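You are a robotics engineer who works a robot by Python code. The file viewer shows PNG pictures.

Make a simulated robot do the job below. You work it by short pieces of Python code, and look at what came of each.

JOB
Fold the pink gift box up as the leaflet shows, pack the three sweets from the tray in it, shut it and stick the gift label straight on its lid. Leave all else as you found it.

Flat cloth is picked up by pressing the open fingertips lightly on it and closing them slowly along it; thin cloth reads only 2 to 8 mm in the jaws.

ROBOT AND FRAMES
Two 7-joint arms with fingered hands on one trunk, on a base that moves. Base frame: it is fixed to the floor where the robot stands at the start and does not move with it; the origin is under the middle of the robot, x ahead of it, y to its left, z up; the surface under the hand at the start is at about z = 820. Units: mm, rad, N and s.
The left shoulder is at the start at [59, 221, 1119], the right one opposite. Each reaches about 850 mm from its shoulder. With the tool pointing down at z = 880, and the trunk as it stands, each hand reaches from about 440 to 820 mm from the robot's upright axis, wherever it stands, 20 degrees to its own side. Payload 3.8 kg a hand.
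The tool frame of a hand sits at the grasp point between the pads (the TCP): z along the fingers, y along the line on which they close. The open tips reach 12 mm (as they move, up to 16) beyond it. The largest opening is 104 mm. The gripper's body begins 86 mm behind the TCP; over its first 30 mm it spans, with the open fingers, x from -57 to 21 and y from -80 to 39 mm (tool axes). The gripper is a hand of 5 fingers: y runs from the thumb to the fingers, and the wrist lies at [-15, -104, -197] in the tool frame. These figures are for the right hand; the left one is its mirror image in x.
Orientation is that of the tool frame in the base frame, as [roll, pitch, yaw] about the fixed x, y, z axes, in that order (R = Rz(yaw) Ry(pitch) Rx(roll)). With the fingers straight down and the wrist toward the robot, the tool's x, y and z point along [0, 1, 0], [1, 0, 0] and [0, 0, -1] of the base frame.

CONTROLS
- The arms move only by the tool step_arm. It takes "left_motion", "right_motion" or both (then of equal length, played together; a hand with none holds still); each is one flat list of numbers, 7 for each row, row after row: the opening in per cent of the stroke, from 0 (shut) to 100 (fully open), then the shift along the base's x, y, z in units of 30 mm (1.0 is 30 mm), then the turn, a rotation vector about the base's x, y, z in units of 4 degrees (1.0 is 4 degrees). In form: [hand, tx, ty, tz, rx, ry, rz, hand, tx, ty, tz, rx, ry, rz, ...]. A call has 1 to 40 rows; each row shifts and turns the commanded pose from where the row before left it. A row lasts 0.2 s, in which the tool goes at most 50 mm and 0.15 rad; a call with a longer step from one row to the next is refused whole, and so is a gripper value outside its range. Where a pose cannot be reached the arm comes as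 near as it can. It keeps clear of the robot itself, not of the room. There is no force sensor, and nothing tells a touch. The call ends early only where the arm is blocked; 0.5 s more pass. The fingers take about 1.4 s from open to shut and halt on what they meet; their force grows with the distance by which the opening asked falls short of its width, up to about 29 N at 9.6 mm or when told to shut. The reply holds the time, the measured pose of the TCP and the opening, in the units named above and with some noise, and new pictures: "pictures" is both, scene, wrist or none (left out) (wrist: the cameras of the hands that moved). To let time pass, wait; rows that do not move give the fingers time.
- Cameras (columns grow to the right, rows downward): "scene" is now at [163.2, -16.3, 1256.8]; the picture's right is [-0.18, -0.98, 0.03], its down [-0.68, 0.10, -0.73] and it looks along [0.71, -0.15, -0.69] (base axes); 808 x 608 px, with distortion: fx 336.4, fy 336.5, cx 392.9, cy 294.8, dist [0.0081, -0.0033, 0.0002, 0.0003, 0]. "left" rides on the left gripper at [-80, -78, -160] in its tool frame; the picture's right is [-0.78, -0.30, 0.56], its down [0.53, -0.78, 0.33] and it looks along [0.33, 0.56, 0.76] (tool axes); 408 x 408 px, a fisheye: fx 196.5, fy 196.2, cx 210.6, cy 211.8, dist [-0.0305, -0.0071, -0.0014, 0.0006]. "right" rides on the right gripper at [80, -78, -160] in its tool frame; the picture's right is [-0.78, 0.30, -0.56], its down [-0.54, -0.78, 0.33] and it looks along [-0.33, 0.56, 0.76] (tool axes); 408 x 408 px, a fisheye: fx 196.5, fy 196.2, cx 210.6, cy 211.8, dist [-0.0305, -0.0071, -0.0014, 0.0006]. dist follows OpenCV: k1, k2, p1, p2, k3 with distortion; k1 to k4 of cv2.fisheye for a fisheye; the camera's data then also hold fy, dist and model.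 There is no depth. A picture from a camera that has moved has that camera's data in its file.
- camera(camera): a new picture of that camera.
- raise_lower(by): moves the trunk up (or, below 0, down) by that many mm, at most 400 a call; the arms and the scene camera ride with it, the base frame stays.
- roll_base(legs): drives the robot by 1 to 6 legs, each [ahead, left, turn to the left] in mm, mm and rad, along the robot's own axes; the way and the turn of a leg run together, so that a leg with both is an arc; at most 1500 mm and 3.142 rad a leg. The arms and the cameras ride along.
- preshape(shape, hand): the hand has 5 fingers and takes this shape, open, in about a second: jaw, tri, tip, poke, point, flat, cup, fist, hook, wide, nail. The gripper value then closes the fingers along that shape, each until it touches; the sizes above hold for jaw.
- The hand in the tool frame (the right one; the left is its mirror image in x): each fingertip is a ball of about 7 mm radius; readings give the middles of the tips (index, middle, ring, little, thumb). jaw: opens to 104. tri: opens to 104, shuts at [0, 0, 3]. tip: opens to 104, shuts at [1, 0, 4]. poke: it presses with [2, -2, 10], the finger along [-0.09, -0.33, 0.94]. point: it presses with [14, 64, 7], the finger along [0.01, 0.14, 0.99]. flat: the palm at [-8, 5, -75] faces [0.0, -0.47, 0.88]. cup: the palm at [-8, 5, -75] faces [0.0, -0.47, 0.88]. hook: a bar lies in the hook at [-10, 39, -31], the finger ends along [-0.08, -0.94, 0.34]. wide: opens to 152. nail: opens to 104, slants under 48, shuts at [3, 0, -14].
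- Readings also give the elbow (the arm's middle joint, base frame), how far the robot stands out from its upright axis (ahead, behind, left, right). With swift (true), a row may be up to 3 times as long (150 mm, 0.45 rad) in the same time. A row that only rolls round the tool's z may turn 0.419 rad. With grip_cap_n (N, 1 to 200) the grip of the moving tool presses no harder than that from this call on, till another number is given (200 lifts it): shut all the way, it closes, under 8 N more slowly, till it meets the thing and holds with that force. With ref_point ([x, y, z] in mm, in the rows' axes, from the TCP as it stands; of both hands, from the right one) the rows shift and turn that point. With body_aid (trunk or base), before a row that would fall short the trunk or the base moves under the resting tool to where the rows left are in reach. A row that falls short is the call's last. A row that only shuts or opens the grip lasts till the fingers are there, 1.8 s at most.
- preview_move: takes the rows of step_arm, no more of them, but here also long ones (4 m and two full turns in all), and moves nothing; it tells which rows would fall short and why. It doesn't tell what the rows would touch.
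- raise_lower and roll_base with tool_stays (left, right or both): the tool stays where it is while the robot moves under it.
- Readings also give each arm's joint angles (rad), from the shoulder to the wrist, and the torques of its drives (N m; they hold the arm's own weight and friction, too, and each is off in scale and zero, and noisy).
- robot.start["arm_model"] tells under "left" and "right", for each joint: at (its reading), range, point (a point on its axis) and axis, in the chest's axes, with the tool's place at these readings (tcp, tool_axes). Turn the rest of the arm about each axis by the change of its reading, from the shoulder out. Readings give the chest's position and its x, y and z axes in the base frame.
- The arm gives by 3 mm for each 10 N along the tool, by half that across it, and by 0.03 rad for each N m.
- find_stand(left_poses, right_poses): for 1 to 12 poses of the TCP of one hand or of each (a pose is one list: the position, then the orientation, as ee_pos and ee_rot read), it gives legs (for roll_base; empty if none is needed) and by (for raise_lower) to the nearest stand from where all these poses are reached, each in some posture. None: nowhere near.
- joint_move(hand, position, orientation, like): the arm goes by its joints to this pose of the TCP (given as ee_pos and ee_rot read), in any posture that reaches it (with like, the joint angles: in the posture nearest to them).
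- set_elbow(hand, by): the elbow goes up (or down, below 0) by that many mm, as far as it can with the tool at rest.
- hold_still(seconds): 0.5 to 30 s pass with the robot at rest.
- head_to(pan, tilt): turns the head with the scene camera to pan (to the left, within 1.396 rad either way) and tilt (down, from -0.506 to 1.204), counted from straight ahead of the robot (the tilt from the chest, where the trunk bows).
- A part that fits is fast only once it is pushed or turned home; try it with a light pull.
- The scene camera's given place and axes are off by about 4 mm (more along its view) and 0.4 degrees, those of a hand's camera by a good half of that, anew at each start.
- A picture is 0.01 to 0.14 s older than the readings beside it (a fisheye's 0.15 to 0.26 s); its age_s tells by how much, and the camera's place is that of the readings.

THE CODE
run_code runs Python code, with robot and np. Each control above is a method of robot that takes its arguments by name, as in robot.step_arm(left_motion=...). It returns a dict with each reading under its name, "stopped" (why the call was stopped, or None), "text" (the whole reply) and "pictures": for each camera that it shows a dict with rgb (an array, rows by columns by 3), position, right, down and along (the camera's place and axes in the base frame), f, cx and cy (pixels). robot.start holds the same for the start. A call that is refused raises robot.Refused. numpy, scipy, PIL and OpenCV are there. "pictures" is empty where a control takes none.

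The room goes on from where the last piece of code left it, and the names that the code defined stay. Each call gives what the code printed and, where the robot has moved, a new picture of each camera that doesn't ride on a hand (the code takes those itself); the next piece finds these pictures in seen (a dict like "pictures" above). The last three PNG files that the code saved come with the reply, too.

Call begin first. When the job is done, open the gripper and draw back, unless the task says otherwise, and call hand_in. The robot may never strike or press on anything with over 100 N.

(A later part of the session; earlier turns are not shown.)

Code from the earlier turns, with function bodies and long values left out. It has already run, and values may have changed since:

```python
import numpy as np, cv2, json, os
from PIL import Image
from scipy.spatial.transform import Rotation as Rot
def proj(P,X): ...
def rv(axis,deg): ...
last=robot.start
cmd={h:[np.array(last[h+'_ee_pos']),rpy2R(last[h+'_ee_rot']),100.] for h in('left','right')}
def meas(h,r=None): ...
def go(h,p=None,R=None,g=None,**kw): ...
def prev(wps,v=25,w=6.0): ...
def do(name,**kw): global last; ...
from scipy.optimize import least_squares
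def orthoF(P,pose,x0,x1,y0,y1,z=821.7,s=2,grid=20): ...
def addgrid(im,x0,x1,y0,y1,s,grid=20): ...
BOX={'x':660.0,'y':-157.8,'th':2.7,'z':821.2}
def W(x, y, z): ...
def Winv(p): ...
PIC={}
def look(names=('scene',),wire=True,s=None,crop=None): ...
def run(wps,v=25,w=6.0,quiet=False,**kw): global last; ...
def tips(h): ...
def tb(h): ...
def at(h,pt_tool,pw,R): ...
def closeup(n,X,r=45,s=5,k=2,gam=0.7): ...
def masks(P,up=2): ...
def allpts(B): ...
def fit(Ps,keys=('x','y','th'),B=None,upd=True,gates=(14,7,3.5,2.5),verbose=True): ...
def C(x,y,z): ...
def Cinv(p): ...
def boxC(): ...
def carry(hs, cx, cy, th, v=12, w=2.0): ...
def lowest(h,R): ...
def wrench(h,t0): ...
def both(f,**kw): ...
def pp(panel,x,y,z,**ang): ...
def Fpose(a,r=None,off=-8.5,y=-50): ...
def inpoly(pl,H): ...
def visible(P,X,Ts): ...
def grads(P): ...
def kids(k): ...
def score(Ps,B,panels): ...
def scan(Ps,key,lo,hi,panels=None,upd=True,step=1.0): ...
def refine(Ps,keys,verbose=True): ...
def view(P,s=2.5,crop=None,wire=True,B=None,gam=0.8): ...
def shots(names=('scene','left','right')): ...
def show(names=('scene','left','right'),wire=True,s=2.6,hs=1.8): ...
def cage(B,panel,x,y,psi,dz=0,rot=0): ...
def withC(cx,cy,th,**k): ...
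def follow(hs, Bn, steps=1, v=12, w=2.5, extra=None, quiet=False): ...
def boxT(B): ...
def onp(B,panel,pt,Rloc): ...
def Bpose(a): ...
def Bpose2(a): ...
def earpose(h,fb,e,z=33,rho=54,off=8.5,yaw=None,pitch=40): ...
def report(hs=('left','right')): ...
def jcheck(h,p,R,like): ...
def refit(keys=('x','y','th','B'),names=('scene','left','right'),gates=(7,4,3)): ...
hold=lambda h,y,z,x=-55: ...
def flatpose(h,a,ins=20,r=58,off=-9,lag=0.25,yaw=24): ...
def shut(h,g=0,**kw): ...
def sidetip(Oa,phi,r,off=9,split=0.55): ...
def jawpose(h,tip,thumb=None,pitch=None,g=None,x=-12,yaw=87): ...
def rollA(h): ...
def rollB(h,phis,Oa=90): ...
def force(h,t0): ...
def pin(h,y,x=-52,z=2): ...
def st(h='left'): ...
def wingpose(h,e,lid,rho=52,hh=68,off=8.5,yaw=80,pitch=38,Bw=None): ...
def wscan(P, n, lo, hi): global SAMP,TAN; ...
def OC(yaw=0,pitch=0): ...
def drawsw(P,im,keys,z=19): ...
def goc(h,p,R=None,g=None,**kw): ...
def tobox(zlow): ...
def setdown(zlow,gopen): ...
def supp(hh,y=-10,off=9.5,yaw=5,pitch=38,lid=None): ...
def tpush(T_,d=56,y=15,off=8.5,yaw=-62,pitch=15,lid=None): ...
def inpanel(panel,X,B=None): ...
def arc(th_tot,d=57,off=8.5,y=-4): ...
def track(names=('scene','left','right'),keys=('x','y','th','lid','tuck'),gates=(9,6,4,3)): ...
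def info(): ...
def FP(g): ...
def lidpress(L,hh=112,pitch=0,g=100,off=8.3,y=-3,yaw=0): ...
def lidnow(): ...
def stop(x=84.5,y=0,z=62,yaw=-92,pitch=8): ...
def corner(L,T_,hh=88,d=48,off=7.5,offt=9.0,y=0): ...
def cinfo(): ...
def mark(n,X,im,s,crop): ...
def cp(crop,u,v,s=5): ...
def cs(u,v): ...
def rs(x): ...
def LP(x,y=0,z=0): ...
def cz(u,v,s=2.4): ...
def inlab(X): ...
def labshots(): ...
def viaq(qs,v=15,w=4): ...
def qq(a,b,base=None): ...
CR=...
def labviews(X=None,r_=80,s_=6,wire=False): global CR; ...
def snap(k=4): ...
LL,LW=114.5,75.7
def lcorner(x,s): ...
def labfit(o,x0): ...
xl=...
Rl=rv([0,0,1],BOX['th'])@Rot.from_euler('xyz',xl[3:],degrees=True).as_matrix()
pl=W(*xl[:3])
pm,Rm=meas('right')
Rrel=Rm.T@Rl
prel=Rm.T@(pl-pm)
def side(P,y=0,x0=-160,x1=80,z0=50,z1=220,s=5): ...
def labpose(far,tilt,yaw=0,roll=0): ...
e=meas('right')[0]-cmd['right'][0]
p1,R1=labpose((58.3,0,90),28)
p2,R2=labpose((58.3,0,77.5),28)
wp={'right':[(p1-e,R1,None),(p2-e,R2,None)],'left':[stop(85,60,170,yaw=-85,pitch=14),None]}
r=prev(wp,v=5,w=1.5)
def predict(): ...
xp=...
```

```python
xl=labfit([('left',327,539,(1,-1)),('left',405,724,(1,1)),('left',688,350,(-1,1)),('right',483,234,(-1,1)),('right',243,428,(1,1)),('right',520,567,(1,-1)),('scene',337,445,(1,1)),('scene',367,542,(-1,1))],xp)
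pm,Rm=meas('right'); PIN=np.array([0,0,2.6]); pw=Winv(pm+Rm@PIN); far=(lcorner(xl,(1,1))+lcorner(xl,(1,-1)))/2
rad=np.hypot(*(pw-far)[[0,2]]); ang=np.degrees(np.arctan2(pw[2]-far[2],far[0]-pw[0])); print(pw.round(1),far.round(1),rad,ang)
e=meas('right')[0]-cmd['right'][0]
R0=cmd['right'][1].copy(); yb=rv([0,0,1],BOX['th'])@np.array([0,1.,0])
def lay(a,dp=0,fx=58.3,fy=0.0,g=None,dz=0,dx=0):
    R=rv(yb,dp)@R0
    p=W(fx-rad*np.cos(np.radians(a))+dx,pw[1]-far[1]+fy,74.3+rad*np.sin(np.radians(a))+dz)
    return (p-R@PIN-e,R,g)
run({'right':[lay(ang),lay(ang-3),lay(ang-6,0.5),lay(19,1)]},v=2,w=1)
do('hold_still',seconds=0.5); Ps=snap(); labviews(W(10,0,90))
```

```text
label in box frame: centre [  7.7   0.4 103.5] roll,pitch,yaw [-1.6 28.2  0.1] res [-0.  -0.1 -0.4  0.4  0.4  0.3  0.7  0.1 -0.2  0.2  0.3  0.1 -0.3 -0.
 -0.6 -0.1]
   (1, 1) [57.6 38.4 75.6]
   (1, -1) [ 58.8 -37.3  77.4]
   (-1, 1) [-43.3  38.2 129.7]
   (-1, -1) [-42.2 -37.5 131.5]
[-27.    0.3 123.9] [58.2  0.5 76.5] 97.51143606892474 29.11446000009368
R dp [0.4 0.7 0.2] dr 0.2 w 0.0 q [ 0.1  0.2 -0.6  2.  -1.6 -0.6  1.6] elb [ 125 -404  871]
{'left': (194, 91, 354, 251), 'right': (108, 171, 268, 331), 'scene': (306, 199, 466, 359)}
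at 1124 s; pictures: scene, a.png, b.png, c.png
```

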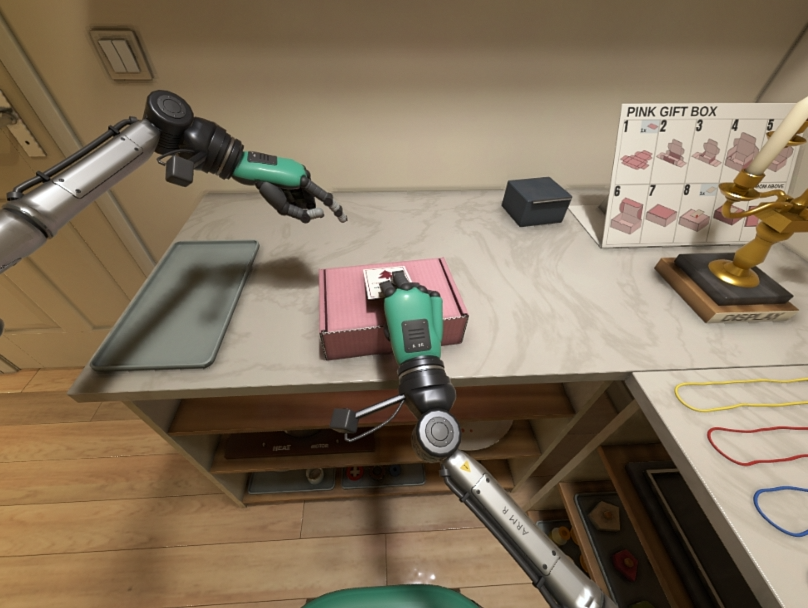

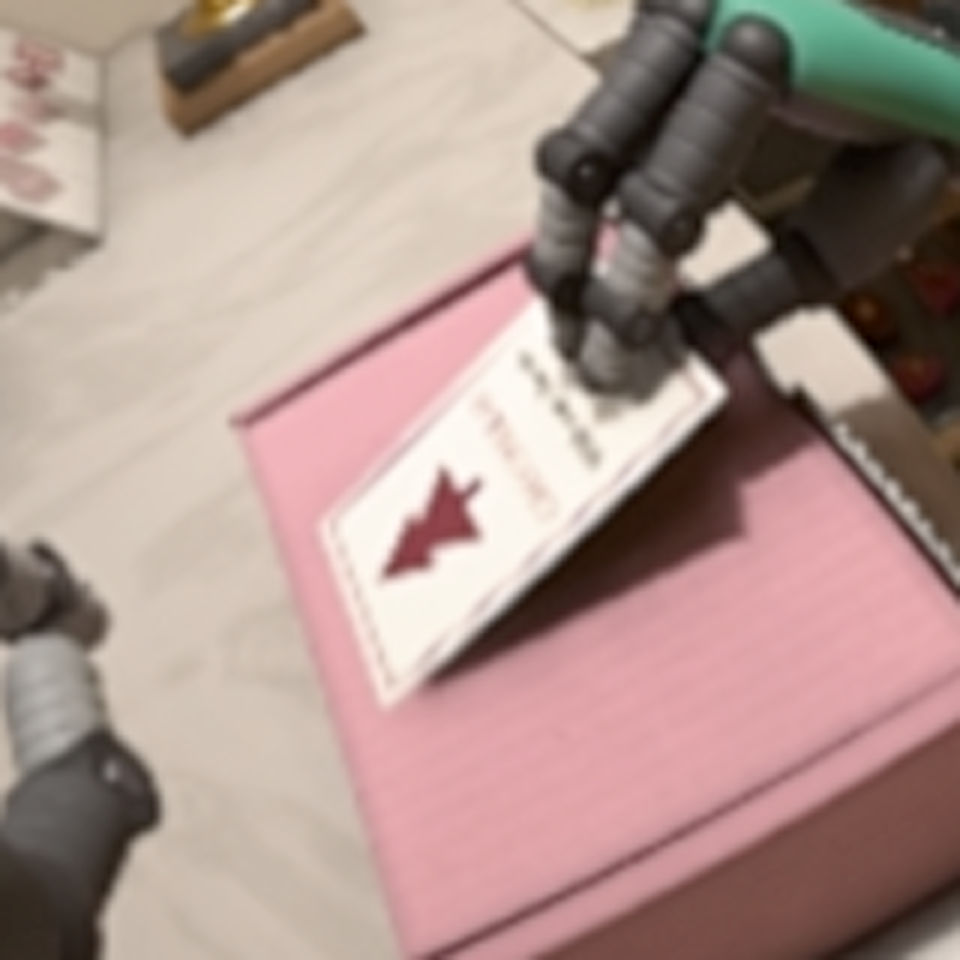

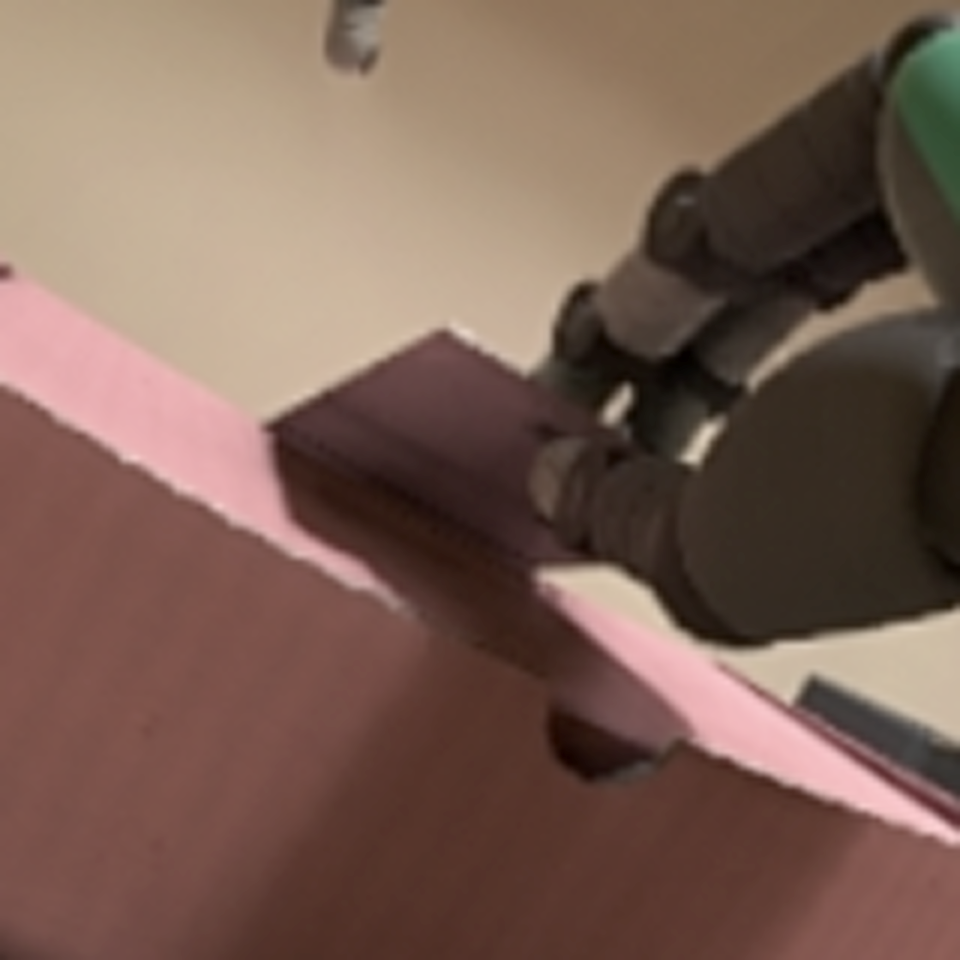

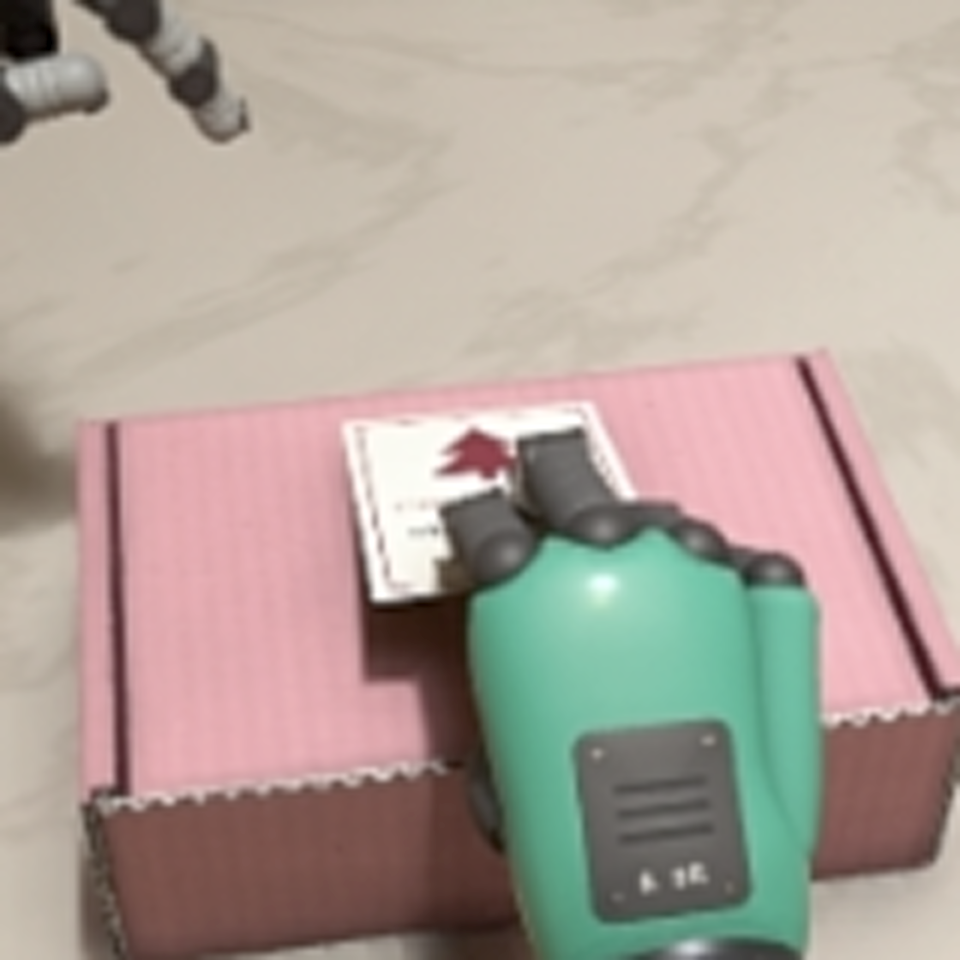

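```python
xl=labfit([('left',317,524,(1,-1)),('left',388,710,(1,1)),('left',730,392,(-1,1)),('right',443,328,(-1,1)),('right',262,429,(1,1)),('scene',341,421,(1,1)),('scene',593,401,(1,-1)),('scene',372,603,(-1,1))],xl)
run({'right':[lay(16,3),lay(13.3,5)]},v=2,w=1)
print(Winv(meas('right')[0]).round(1))
do('hold_still',seconds=0.5); Ps=snap(); labviews(W(10,0,90))
```

```text
label in box frame: centre [ 4.  -0.6 91.8] roll,pitch,yaw [-1.1 17.  -1.4] res [ 0.1 -0.  -0.7  0.6  0.5  1.3  1.2 -0.3  0.6 -0.   0.3  0.7 -0.5 -0.1
 -0.5  0.3]
   (1, 1) [59.4 35.9 74.4]
   (1, -1) [ 58.  -39.7  75.7]
   (-1, 1) [-50.1  38.5 107.8]
   (-1, -1) [-51.5 -37.1 109.2]
R dp [-1.3 -1.1  1. ] dr 0.5 w 0.0 q [ 0.   0.2 -0.6  2.  -1.4 -0.6  1.4] elb [ 116 -399  869]
[-39.8  -0.3  98.1]
{'left': (194, 91, 354, 251), 'right': (111, 161, 271, 321), 'scene': (306, 199, 466, 359)}
at 1126 s; pictures: scene, a.png, b.png, c.png
```

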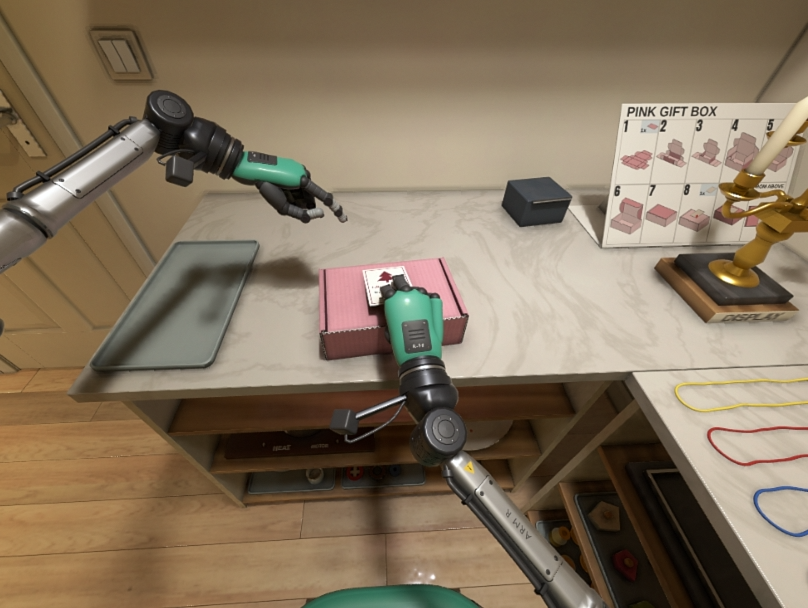

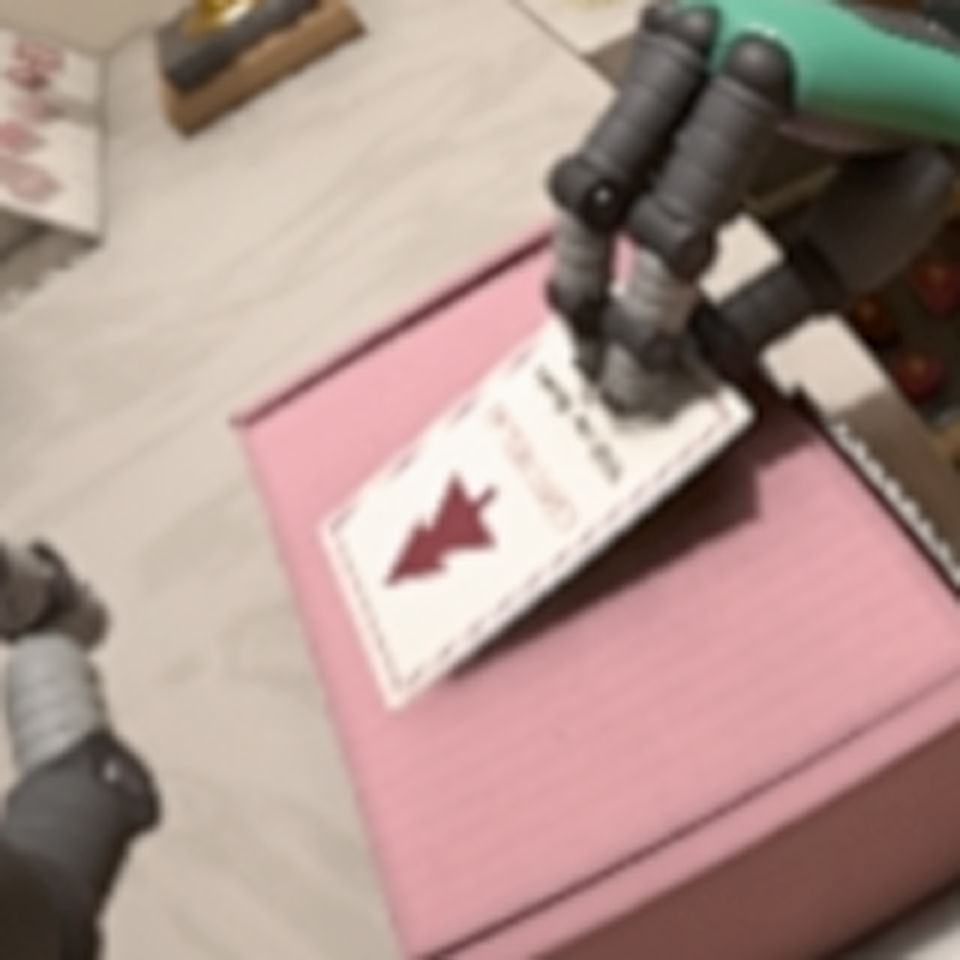

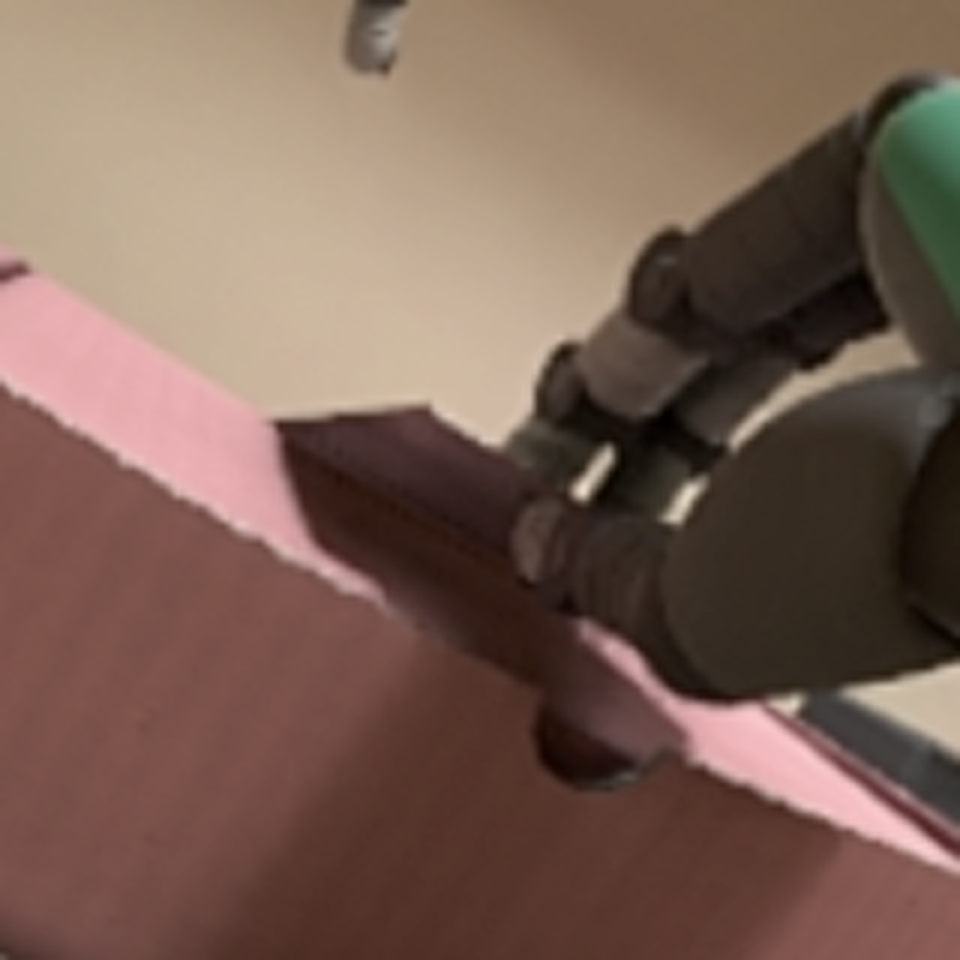

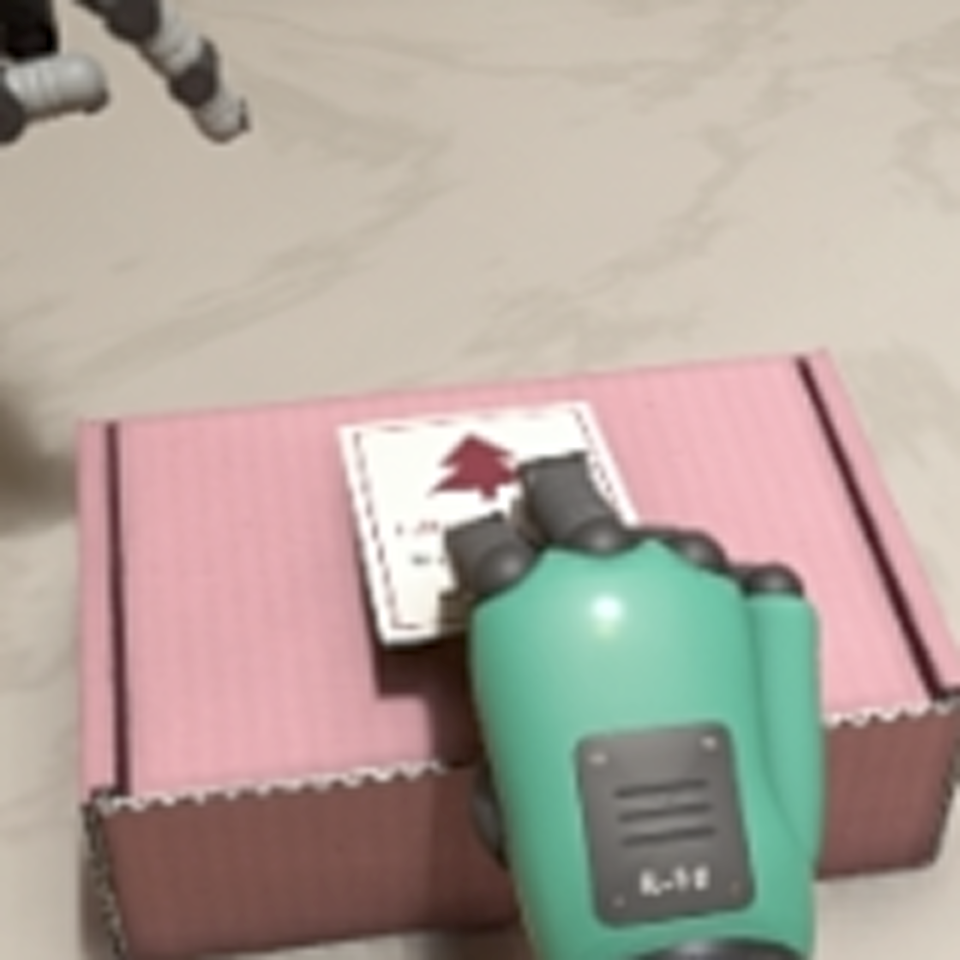

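```python
xl=labfit([('left',318,524,(1,-1)),('left',392,711,(1,1)),('left',755,412,(-1,1)),('right',428,404,(-1,1)),('right',273,421,(1,1)),('scene',337,427,(1,1)),('scene',591,400,(1,-1)),('scene',383,644,(-1,1))],xl)
for n in ('scene','left','right'):
    B_=fit([PIC[n]],keys=('x','y','th'),gates=(4,3),upd=False)
def top(P,z=74.3,s=4):
    return addgrid(orthoF(P,(BOX['x'],BOX['y'],np.radians(BOX['th'])),-90,90,-125,125,820+z,s),-90,90,-125,125,s)
print(W(0,0,0))
Image.fromarray(top(PIC['scene'])).save('a.png'); Image.fromarray(top(PIC['left'])).save('b.png')
```

```text
label in box frame: centre [ 1.5 -1.2 87.1] roll,pitch,yaw [-0.8 11.4  0.2] res [ 0.   0.  -0.3 -0.1  0.3  0.6  0.6 -0.1 -0.   0.1  0.5  0.1 -0.6 -0.
 -0.4  0.1]
   (1, 1) [57.3 36.8 75.2]
   (1, -1) [ 57.8 -38.9  76.3]
   (-1, 1) [-54.9  36.4  97.9]
   (-1, -1) [-54.4 -39.2  98.9]
fit {'x': '620.5±0.3', 'y': '-129.6±0.3', 'th': '9.3±0.2'} n [221] rms 0.75
fit {'x': '620.9±0.2', 'y': '-131.6±0.4', 'th': '9.1±0.2'} n [148] rms 0.51
fit {'x': '618.5±0.3', 'y': '-128.6±0.3', 'th': '8.7±0.2'} n [157] rms 0.65
[ 619.99660315 -128.3516715   820.        ]
at 1126 s; pictures: a.png, b.png
```

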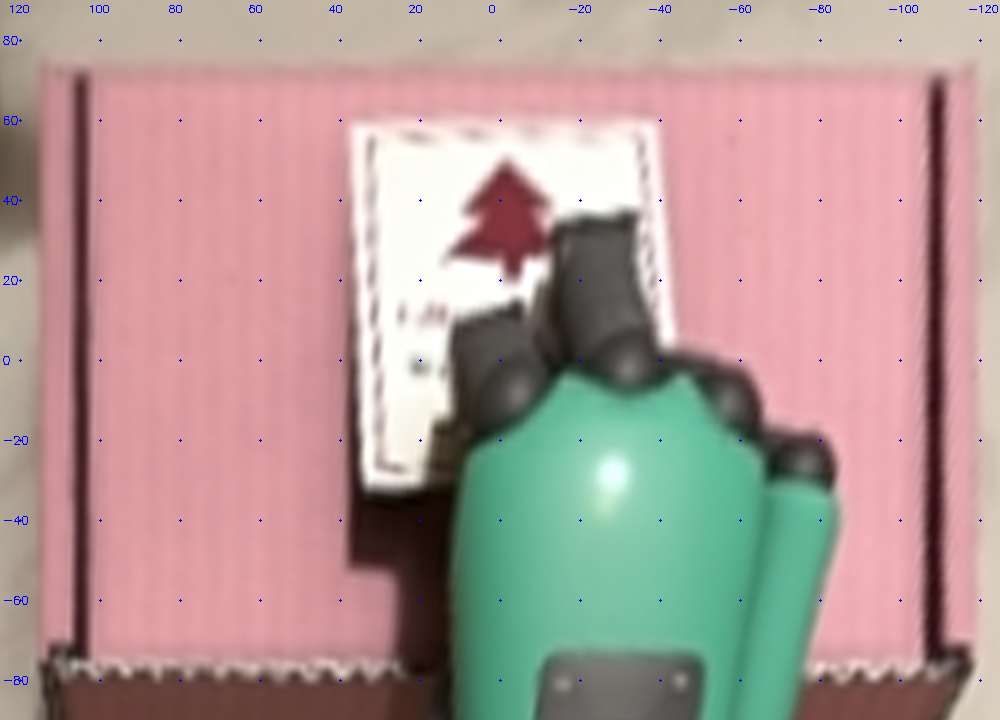

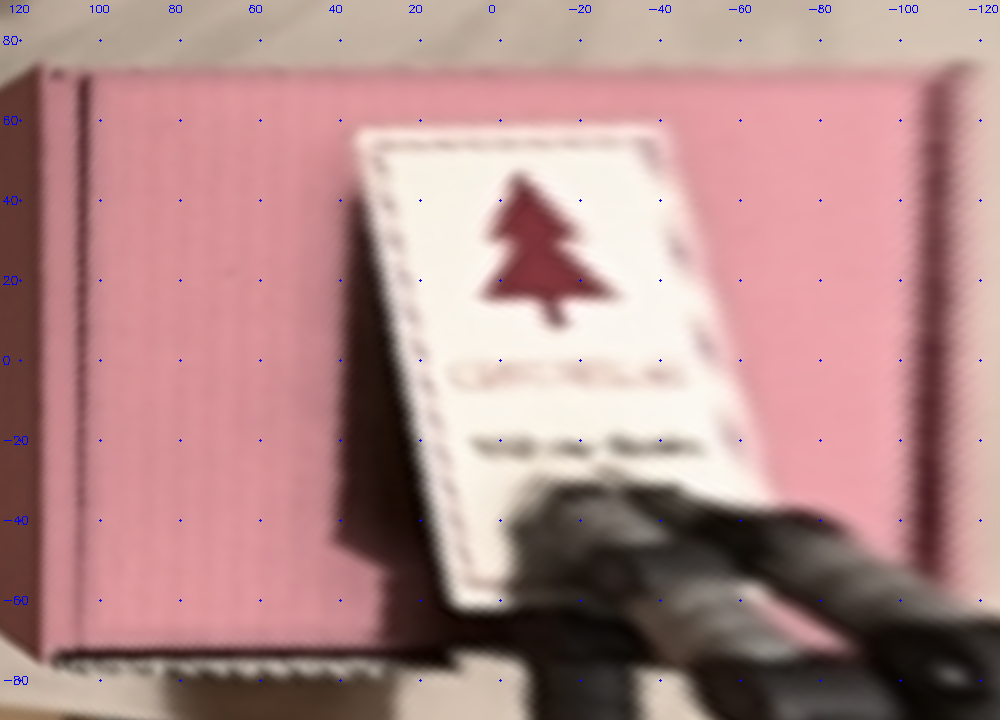

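```python
print(last['left_fingertips'][0]); 
kwp=dict(yaw=-80,pitch=20)
wp={'left':[stop(60,10,125,**kwp),stop(51,-2,97,**kwp)]}
r=prev(wp,v=10,w=2)
if 'every row is in reach' in r['text']:
    run(wp,v=10,w=2); print(tb('left')[[0,4]])
    eL=tips('left')[0]-W(51,-2,97); print(eL.round(1))
    for z in (90,87,85,83,81.5):
        p,R,_=stop(51,-2,z,**kwp); go('left',p-eL,R,v=2,quiet=True)
        print(z,tb('left')[0],(meas('left')[0]-cmd['left'][0]).round(1),(meas('right')[0]-cmd['right'][0]).round(1))
    Ps=snap(); labviews(W(10,0,90))
```

```text
[-13.8, 62.4, -0.1]
every row is in reach
left fingertips at the last pose, as now bent (base frame): [[671.0, -120.0, 915.0], [666.0, -32.0, 946.0], [679.0, -23.0, 949.0], [690.0, -18.0, 953.0], [656.0, -85.0, 930.0]]
L dp [-0.1 -0.3 -1.7] dr 0.4 w 96.2 q [ 1.2  0.6 -1.1  1.2  1.9 -0.9 -1. ] elb [ 330  240 1050]
[[ 51.3  -1.7  94.1]
 [ 40.6  35.8 109.1]]
[ 0.2  0.4 -2.9]
90 [51.1  0.1 91.2] [-0.5  1.7 -0.7] [-1.4 -1.   1.1]
87 [51.   0.6 88.4] [-0.5  2.2 -0.5] [-1.4 -1.   1.1]
85 [51.4 -0.4 85.4] [ 0.1  1.3 -1.4] [-1.4 -1.   1.1]
83 [51.7 -0.5 84.6] [ 0.3  1.3 -0.3] [-1.4 -1.   1.1]
81.5 [51.6 -1.5 82.6] [ 0.2  1.  -1. ] [-1.4 -1.   1.1]
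{'left': (152, 91, 312, 251), 'right': (111, 161, 271, 321), 'scene': (306, 198, 466, 358)}
at 1133 s; pictures: scene, a.png, b.png, c.png
```

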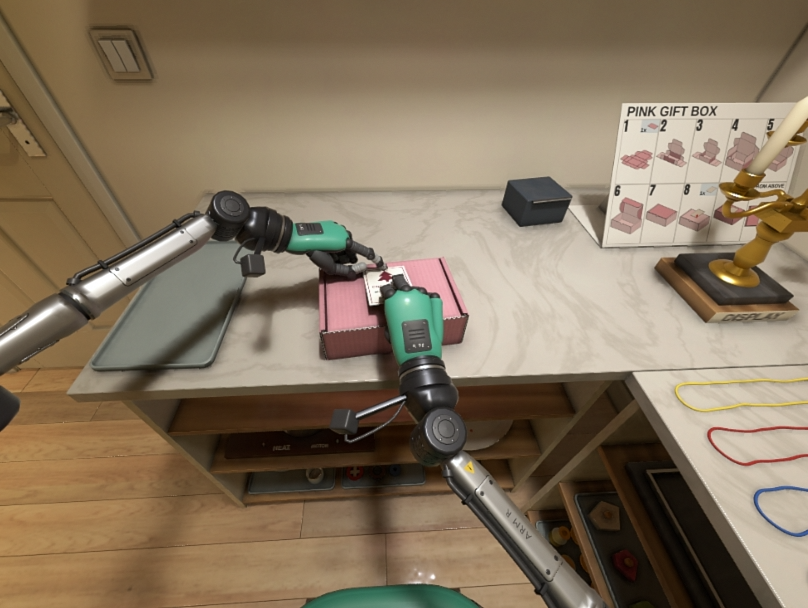

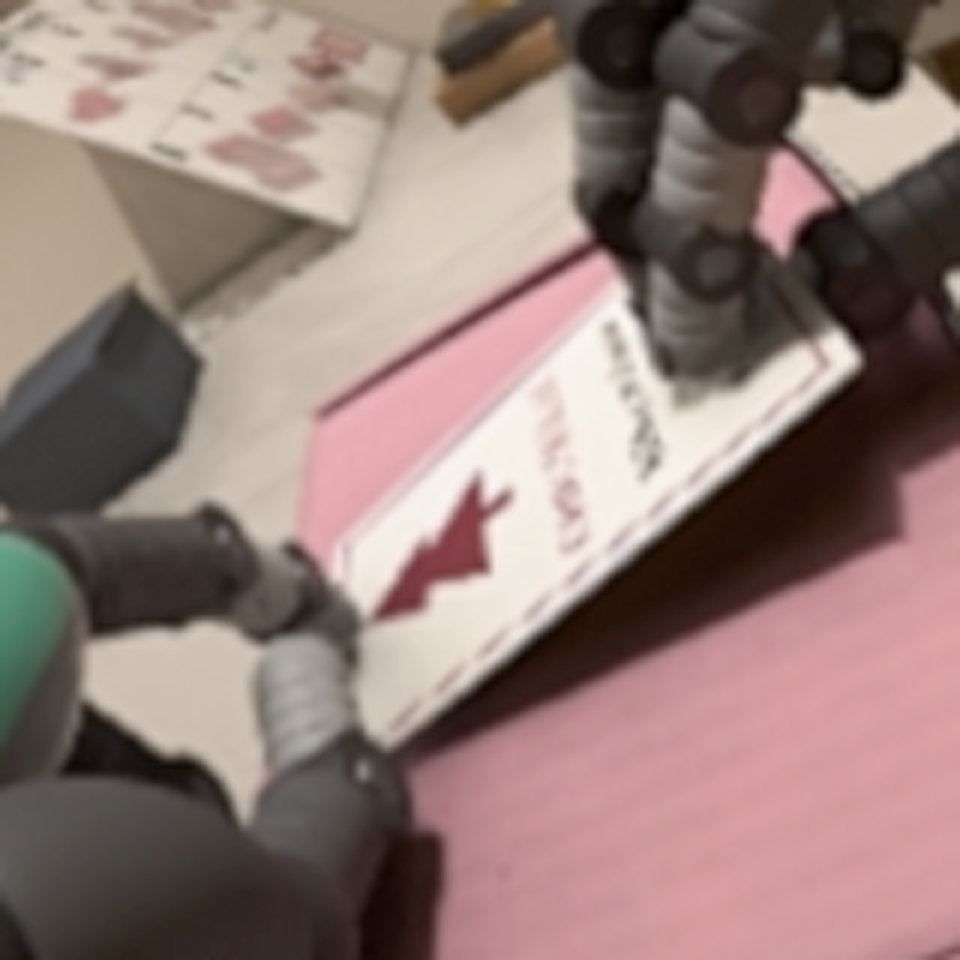

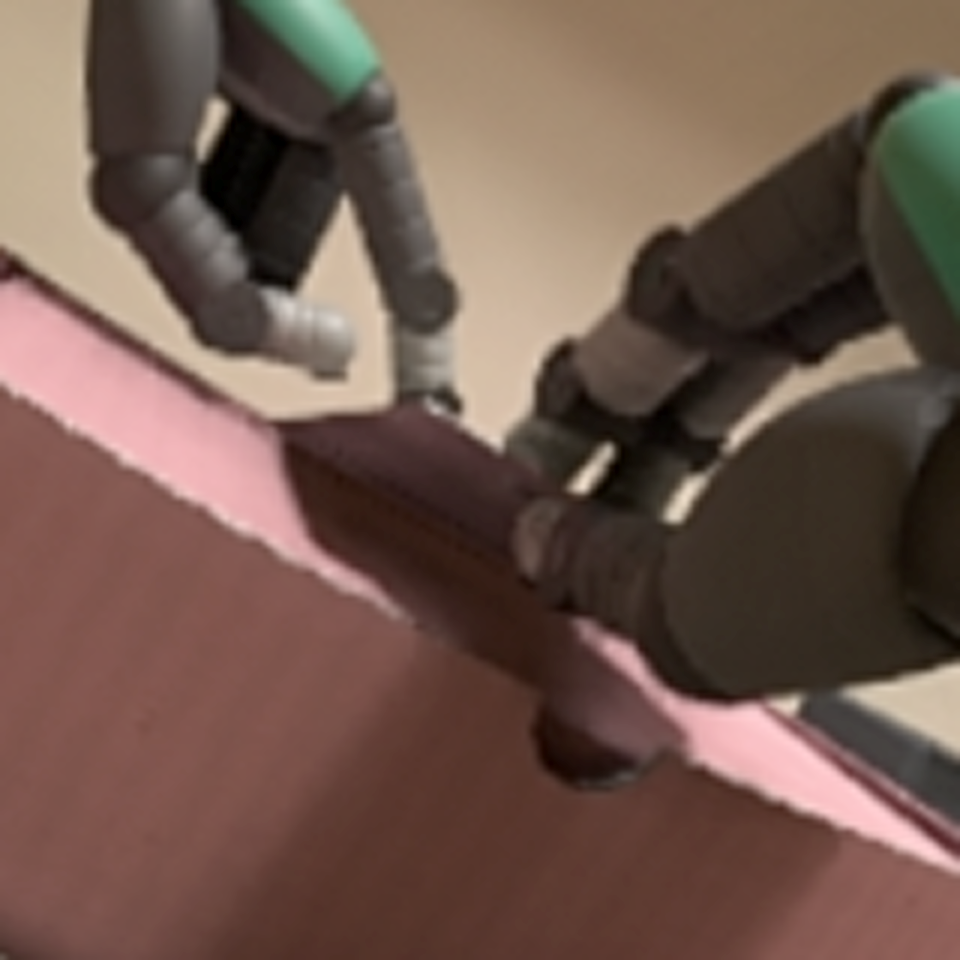

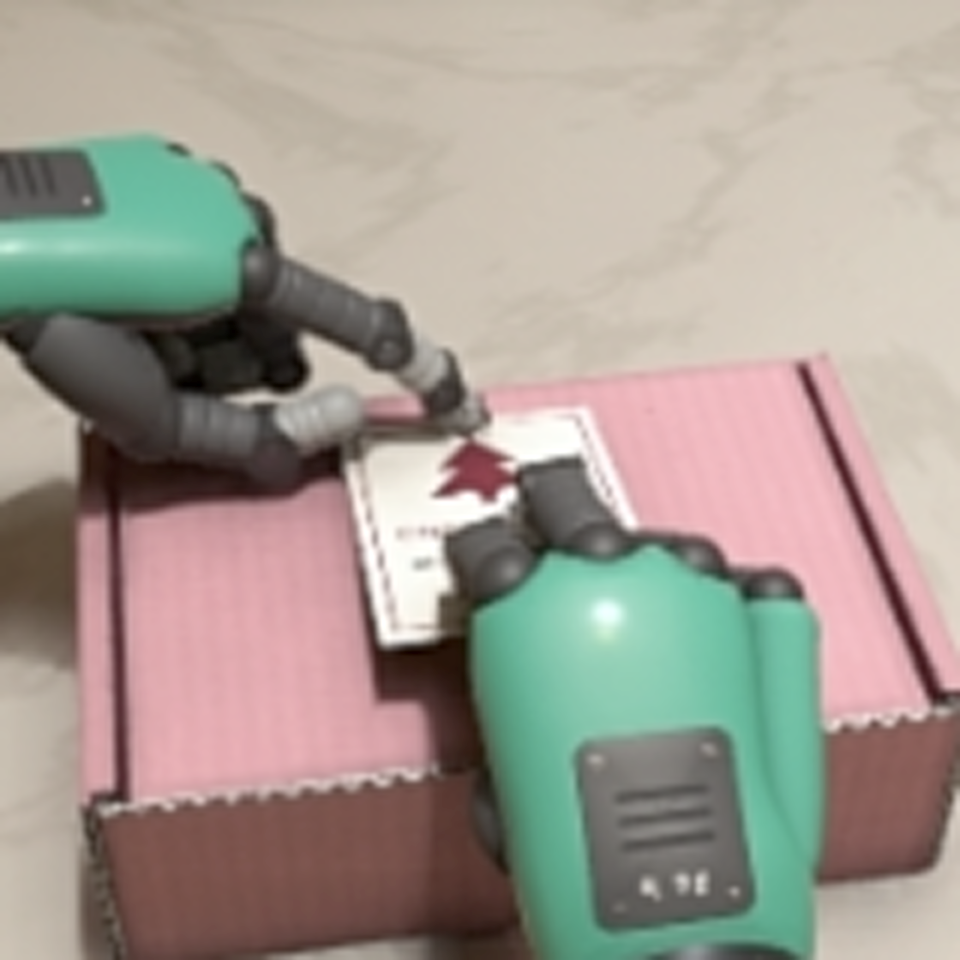

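```python
for z in (79.5,78):
    p,R,_=stop(51,-2,z,**kwp); go('left',p-eL,R,v=2,quiet=True)
    print(z,tb('left')[0],(meas('left')[0]-cmd['left'][0]).round(1))
xb=rv([0,0,1],BOX['th'])@np.array([1.,0,0])
go('right',cmd['right'][0]+[0,0,0.5],g=5,quiet=True)
go('right',cmd['right'][0]+[0,0,0.5],g=11); print(tb('right')[[0,1,4]])
Ps=snap(2); a=np.hstack([view(PIC[n],s=4,crop=CR[n],wire=False) for n in ('left','right','scene')])
go('right',cmd['right'][0]-xb*8,v=2,quiet=True); print(tb('right')[[0,1,4]])
Ps=snap(2); b=np.hstack([view(PIC[n],s=4,crop=CR[n],wire=False) for n in ('left','right','scene')])
Image.fromarray(np.vstack([a,b])).save('a.png')
```

```text
79.5 [51.2 -1.  83.7] [-0.2  0.7  1.2]
78 [52.7 -3.8 83.1] [ 0.6 -0.7  0.6]
R dp [-0.4 -0.4  0.2] dr 0.4 w 12.5 q [ 0.   0.2 -0.6  2.  -1.4 -0.6  1.4] elb [ 118 -400  869]
[[-29.3   9.7 107.6]
 [-29.3  -9.4 107.9]
 [-42.1  -0.3  83.7]]
[[-36.    9.3 107.7]
 [-36.   -9.8 108. ]
 [-49.    0.   84.7]]
at 1137 s; pictures: scene, a.png
```

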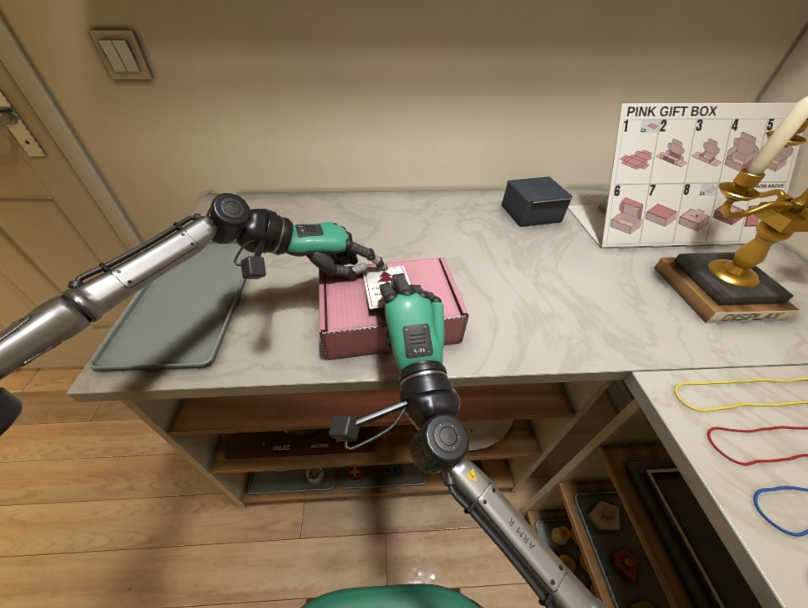

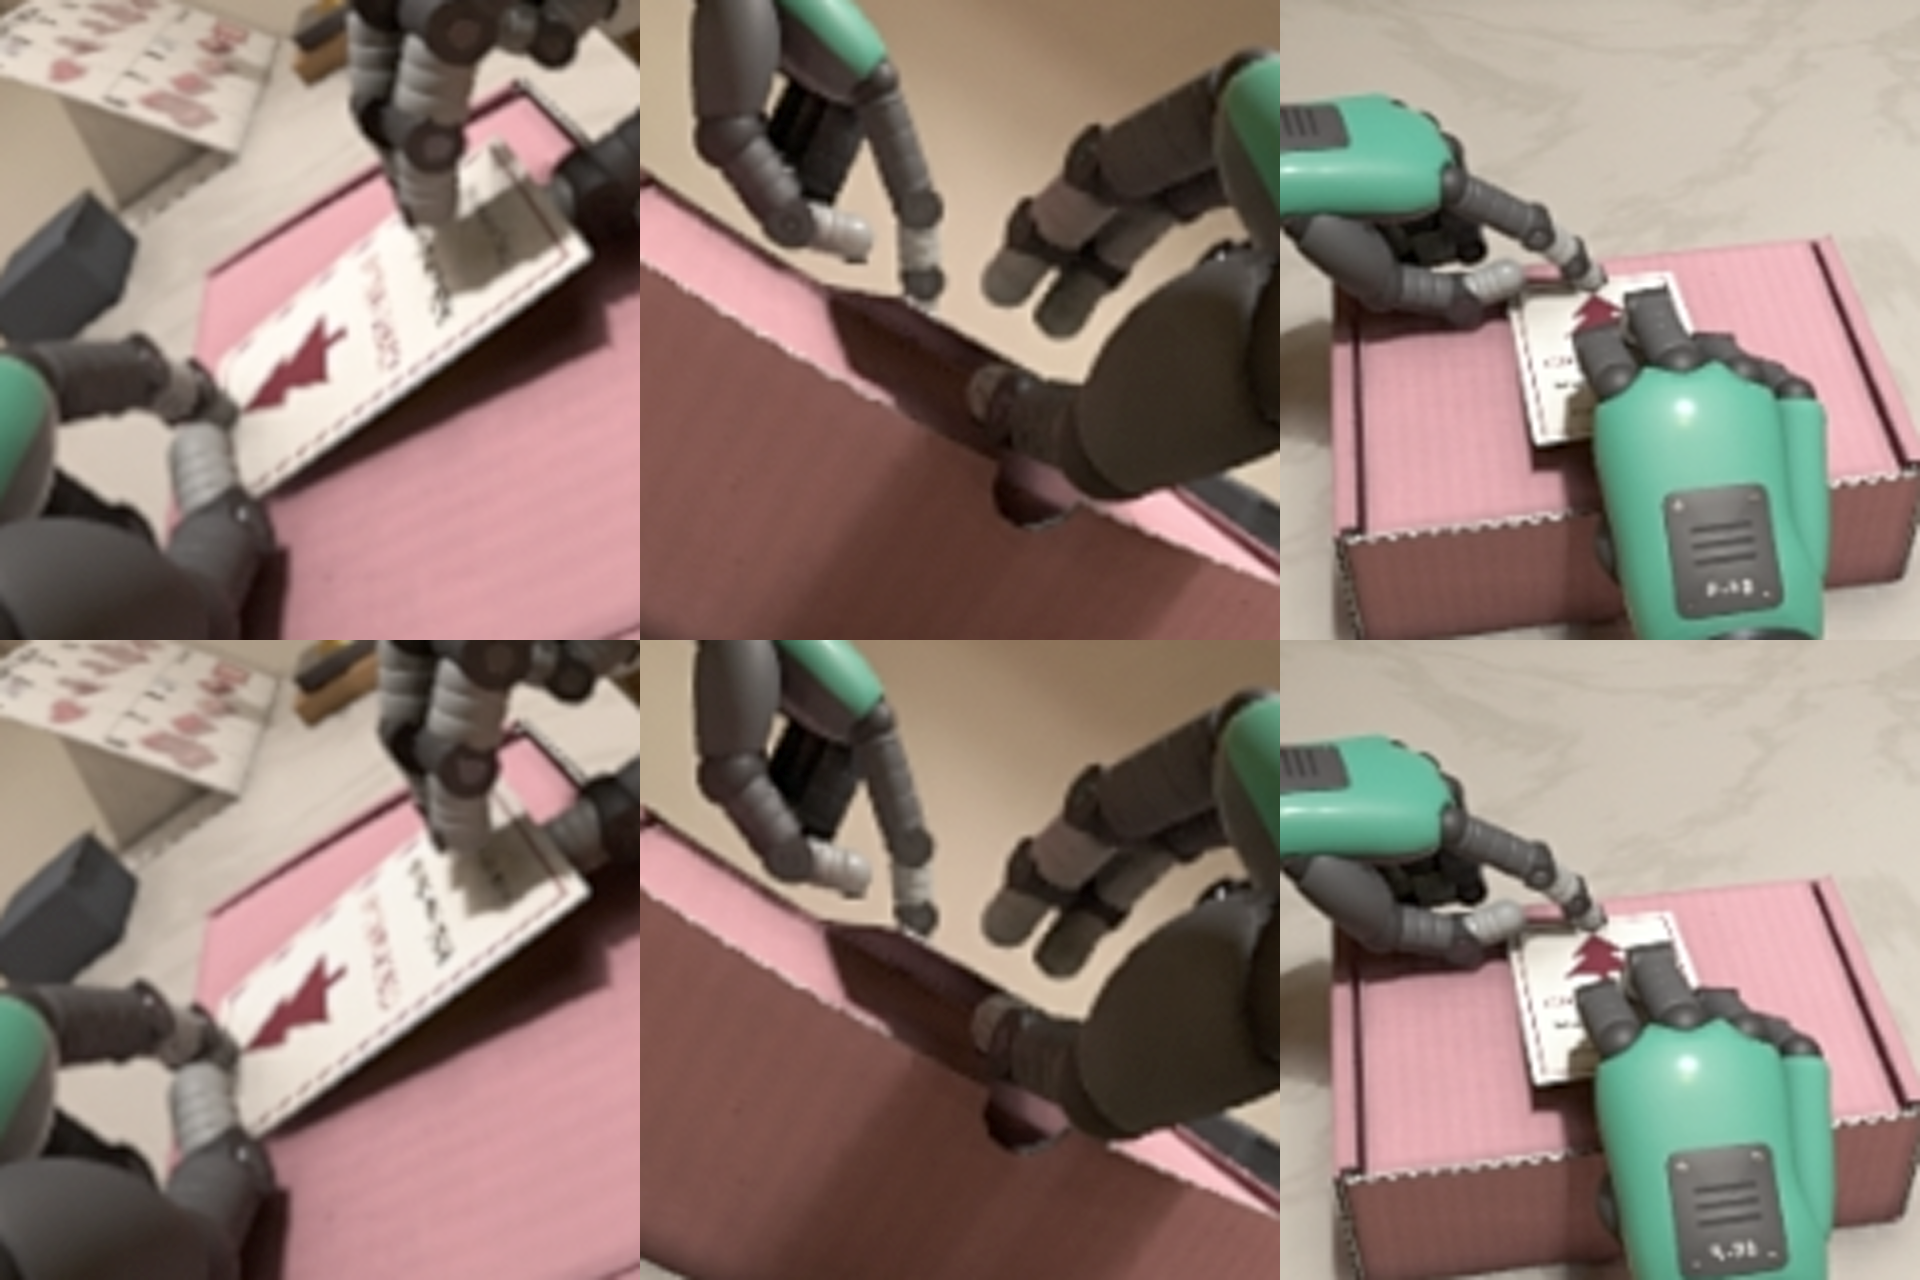

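```python
go('right',cmd['right'][0]-xb*24,v=2,quiet=True); print(tb('right')[[0,1,4]])
go('right',cmd['right'][0]-xb*25+[0,0,8],v=6,quiet=True)
do('hold_still',seconds=0.5)
Ps=snap(3); a=np.hstack([view(PIC[n],s=4,crop=CR[n],wire=False) for n in ('left','right','scene')])
Image.fromarray(a).save('a.png'); Image.fromarray(top(PIC['scene'])).save('b.png'); Image.fromarray(top(PIC['left'])).save('c.png')
```

```text
[[-61.9  10.  107.8]
 [-61.9  -9.1 108.1]
 [-74.9   0.7  84.8]]
at 1142 s; pictures: scene, a.png, b.png, c.png
```

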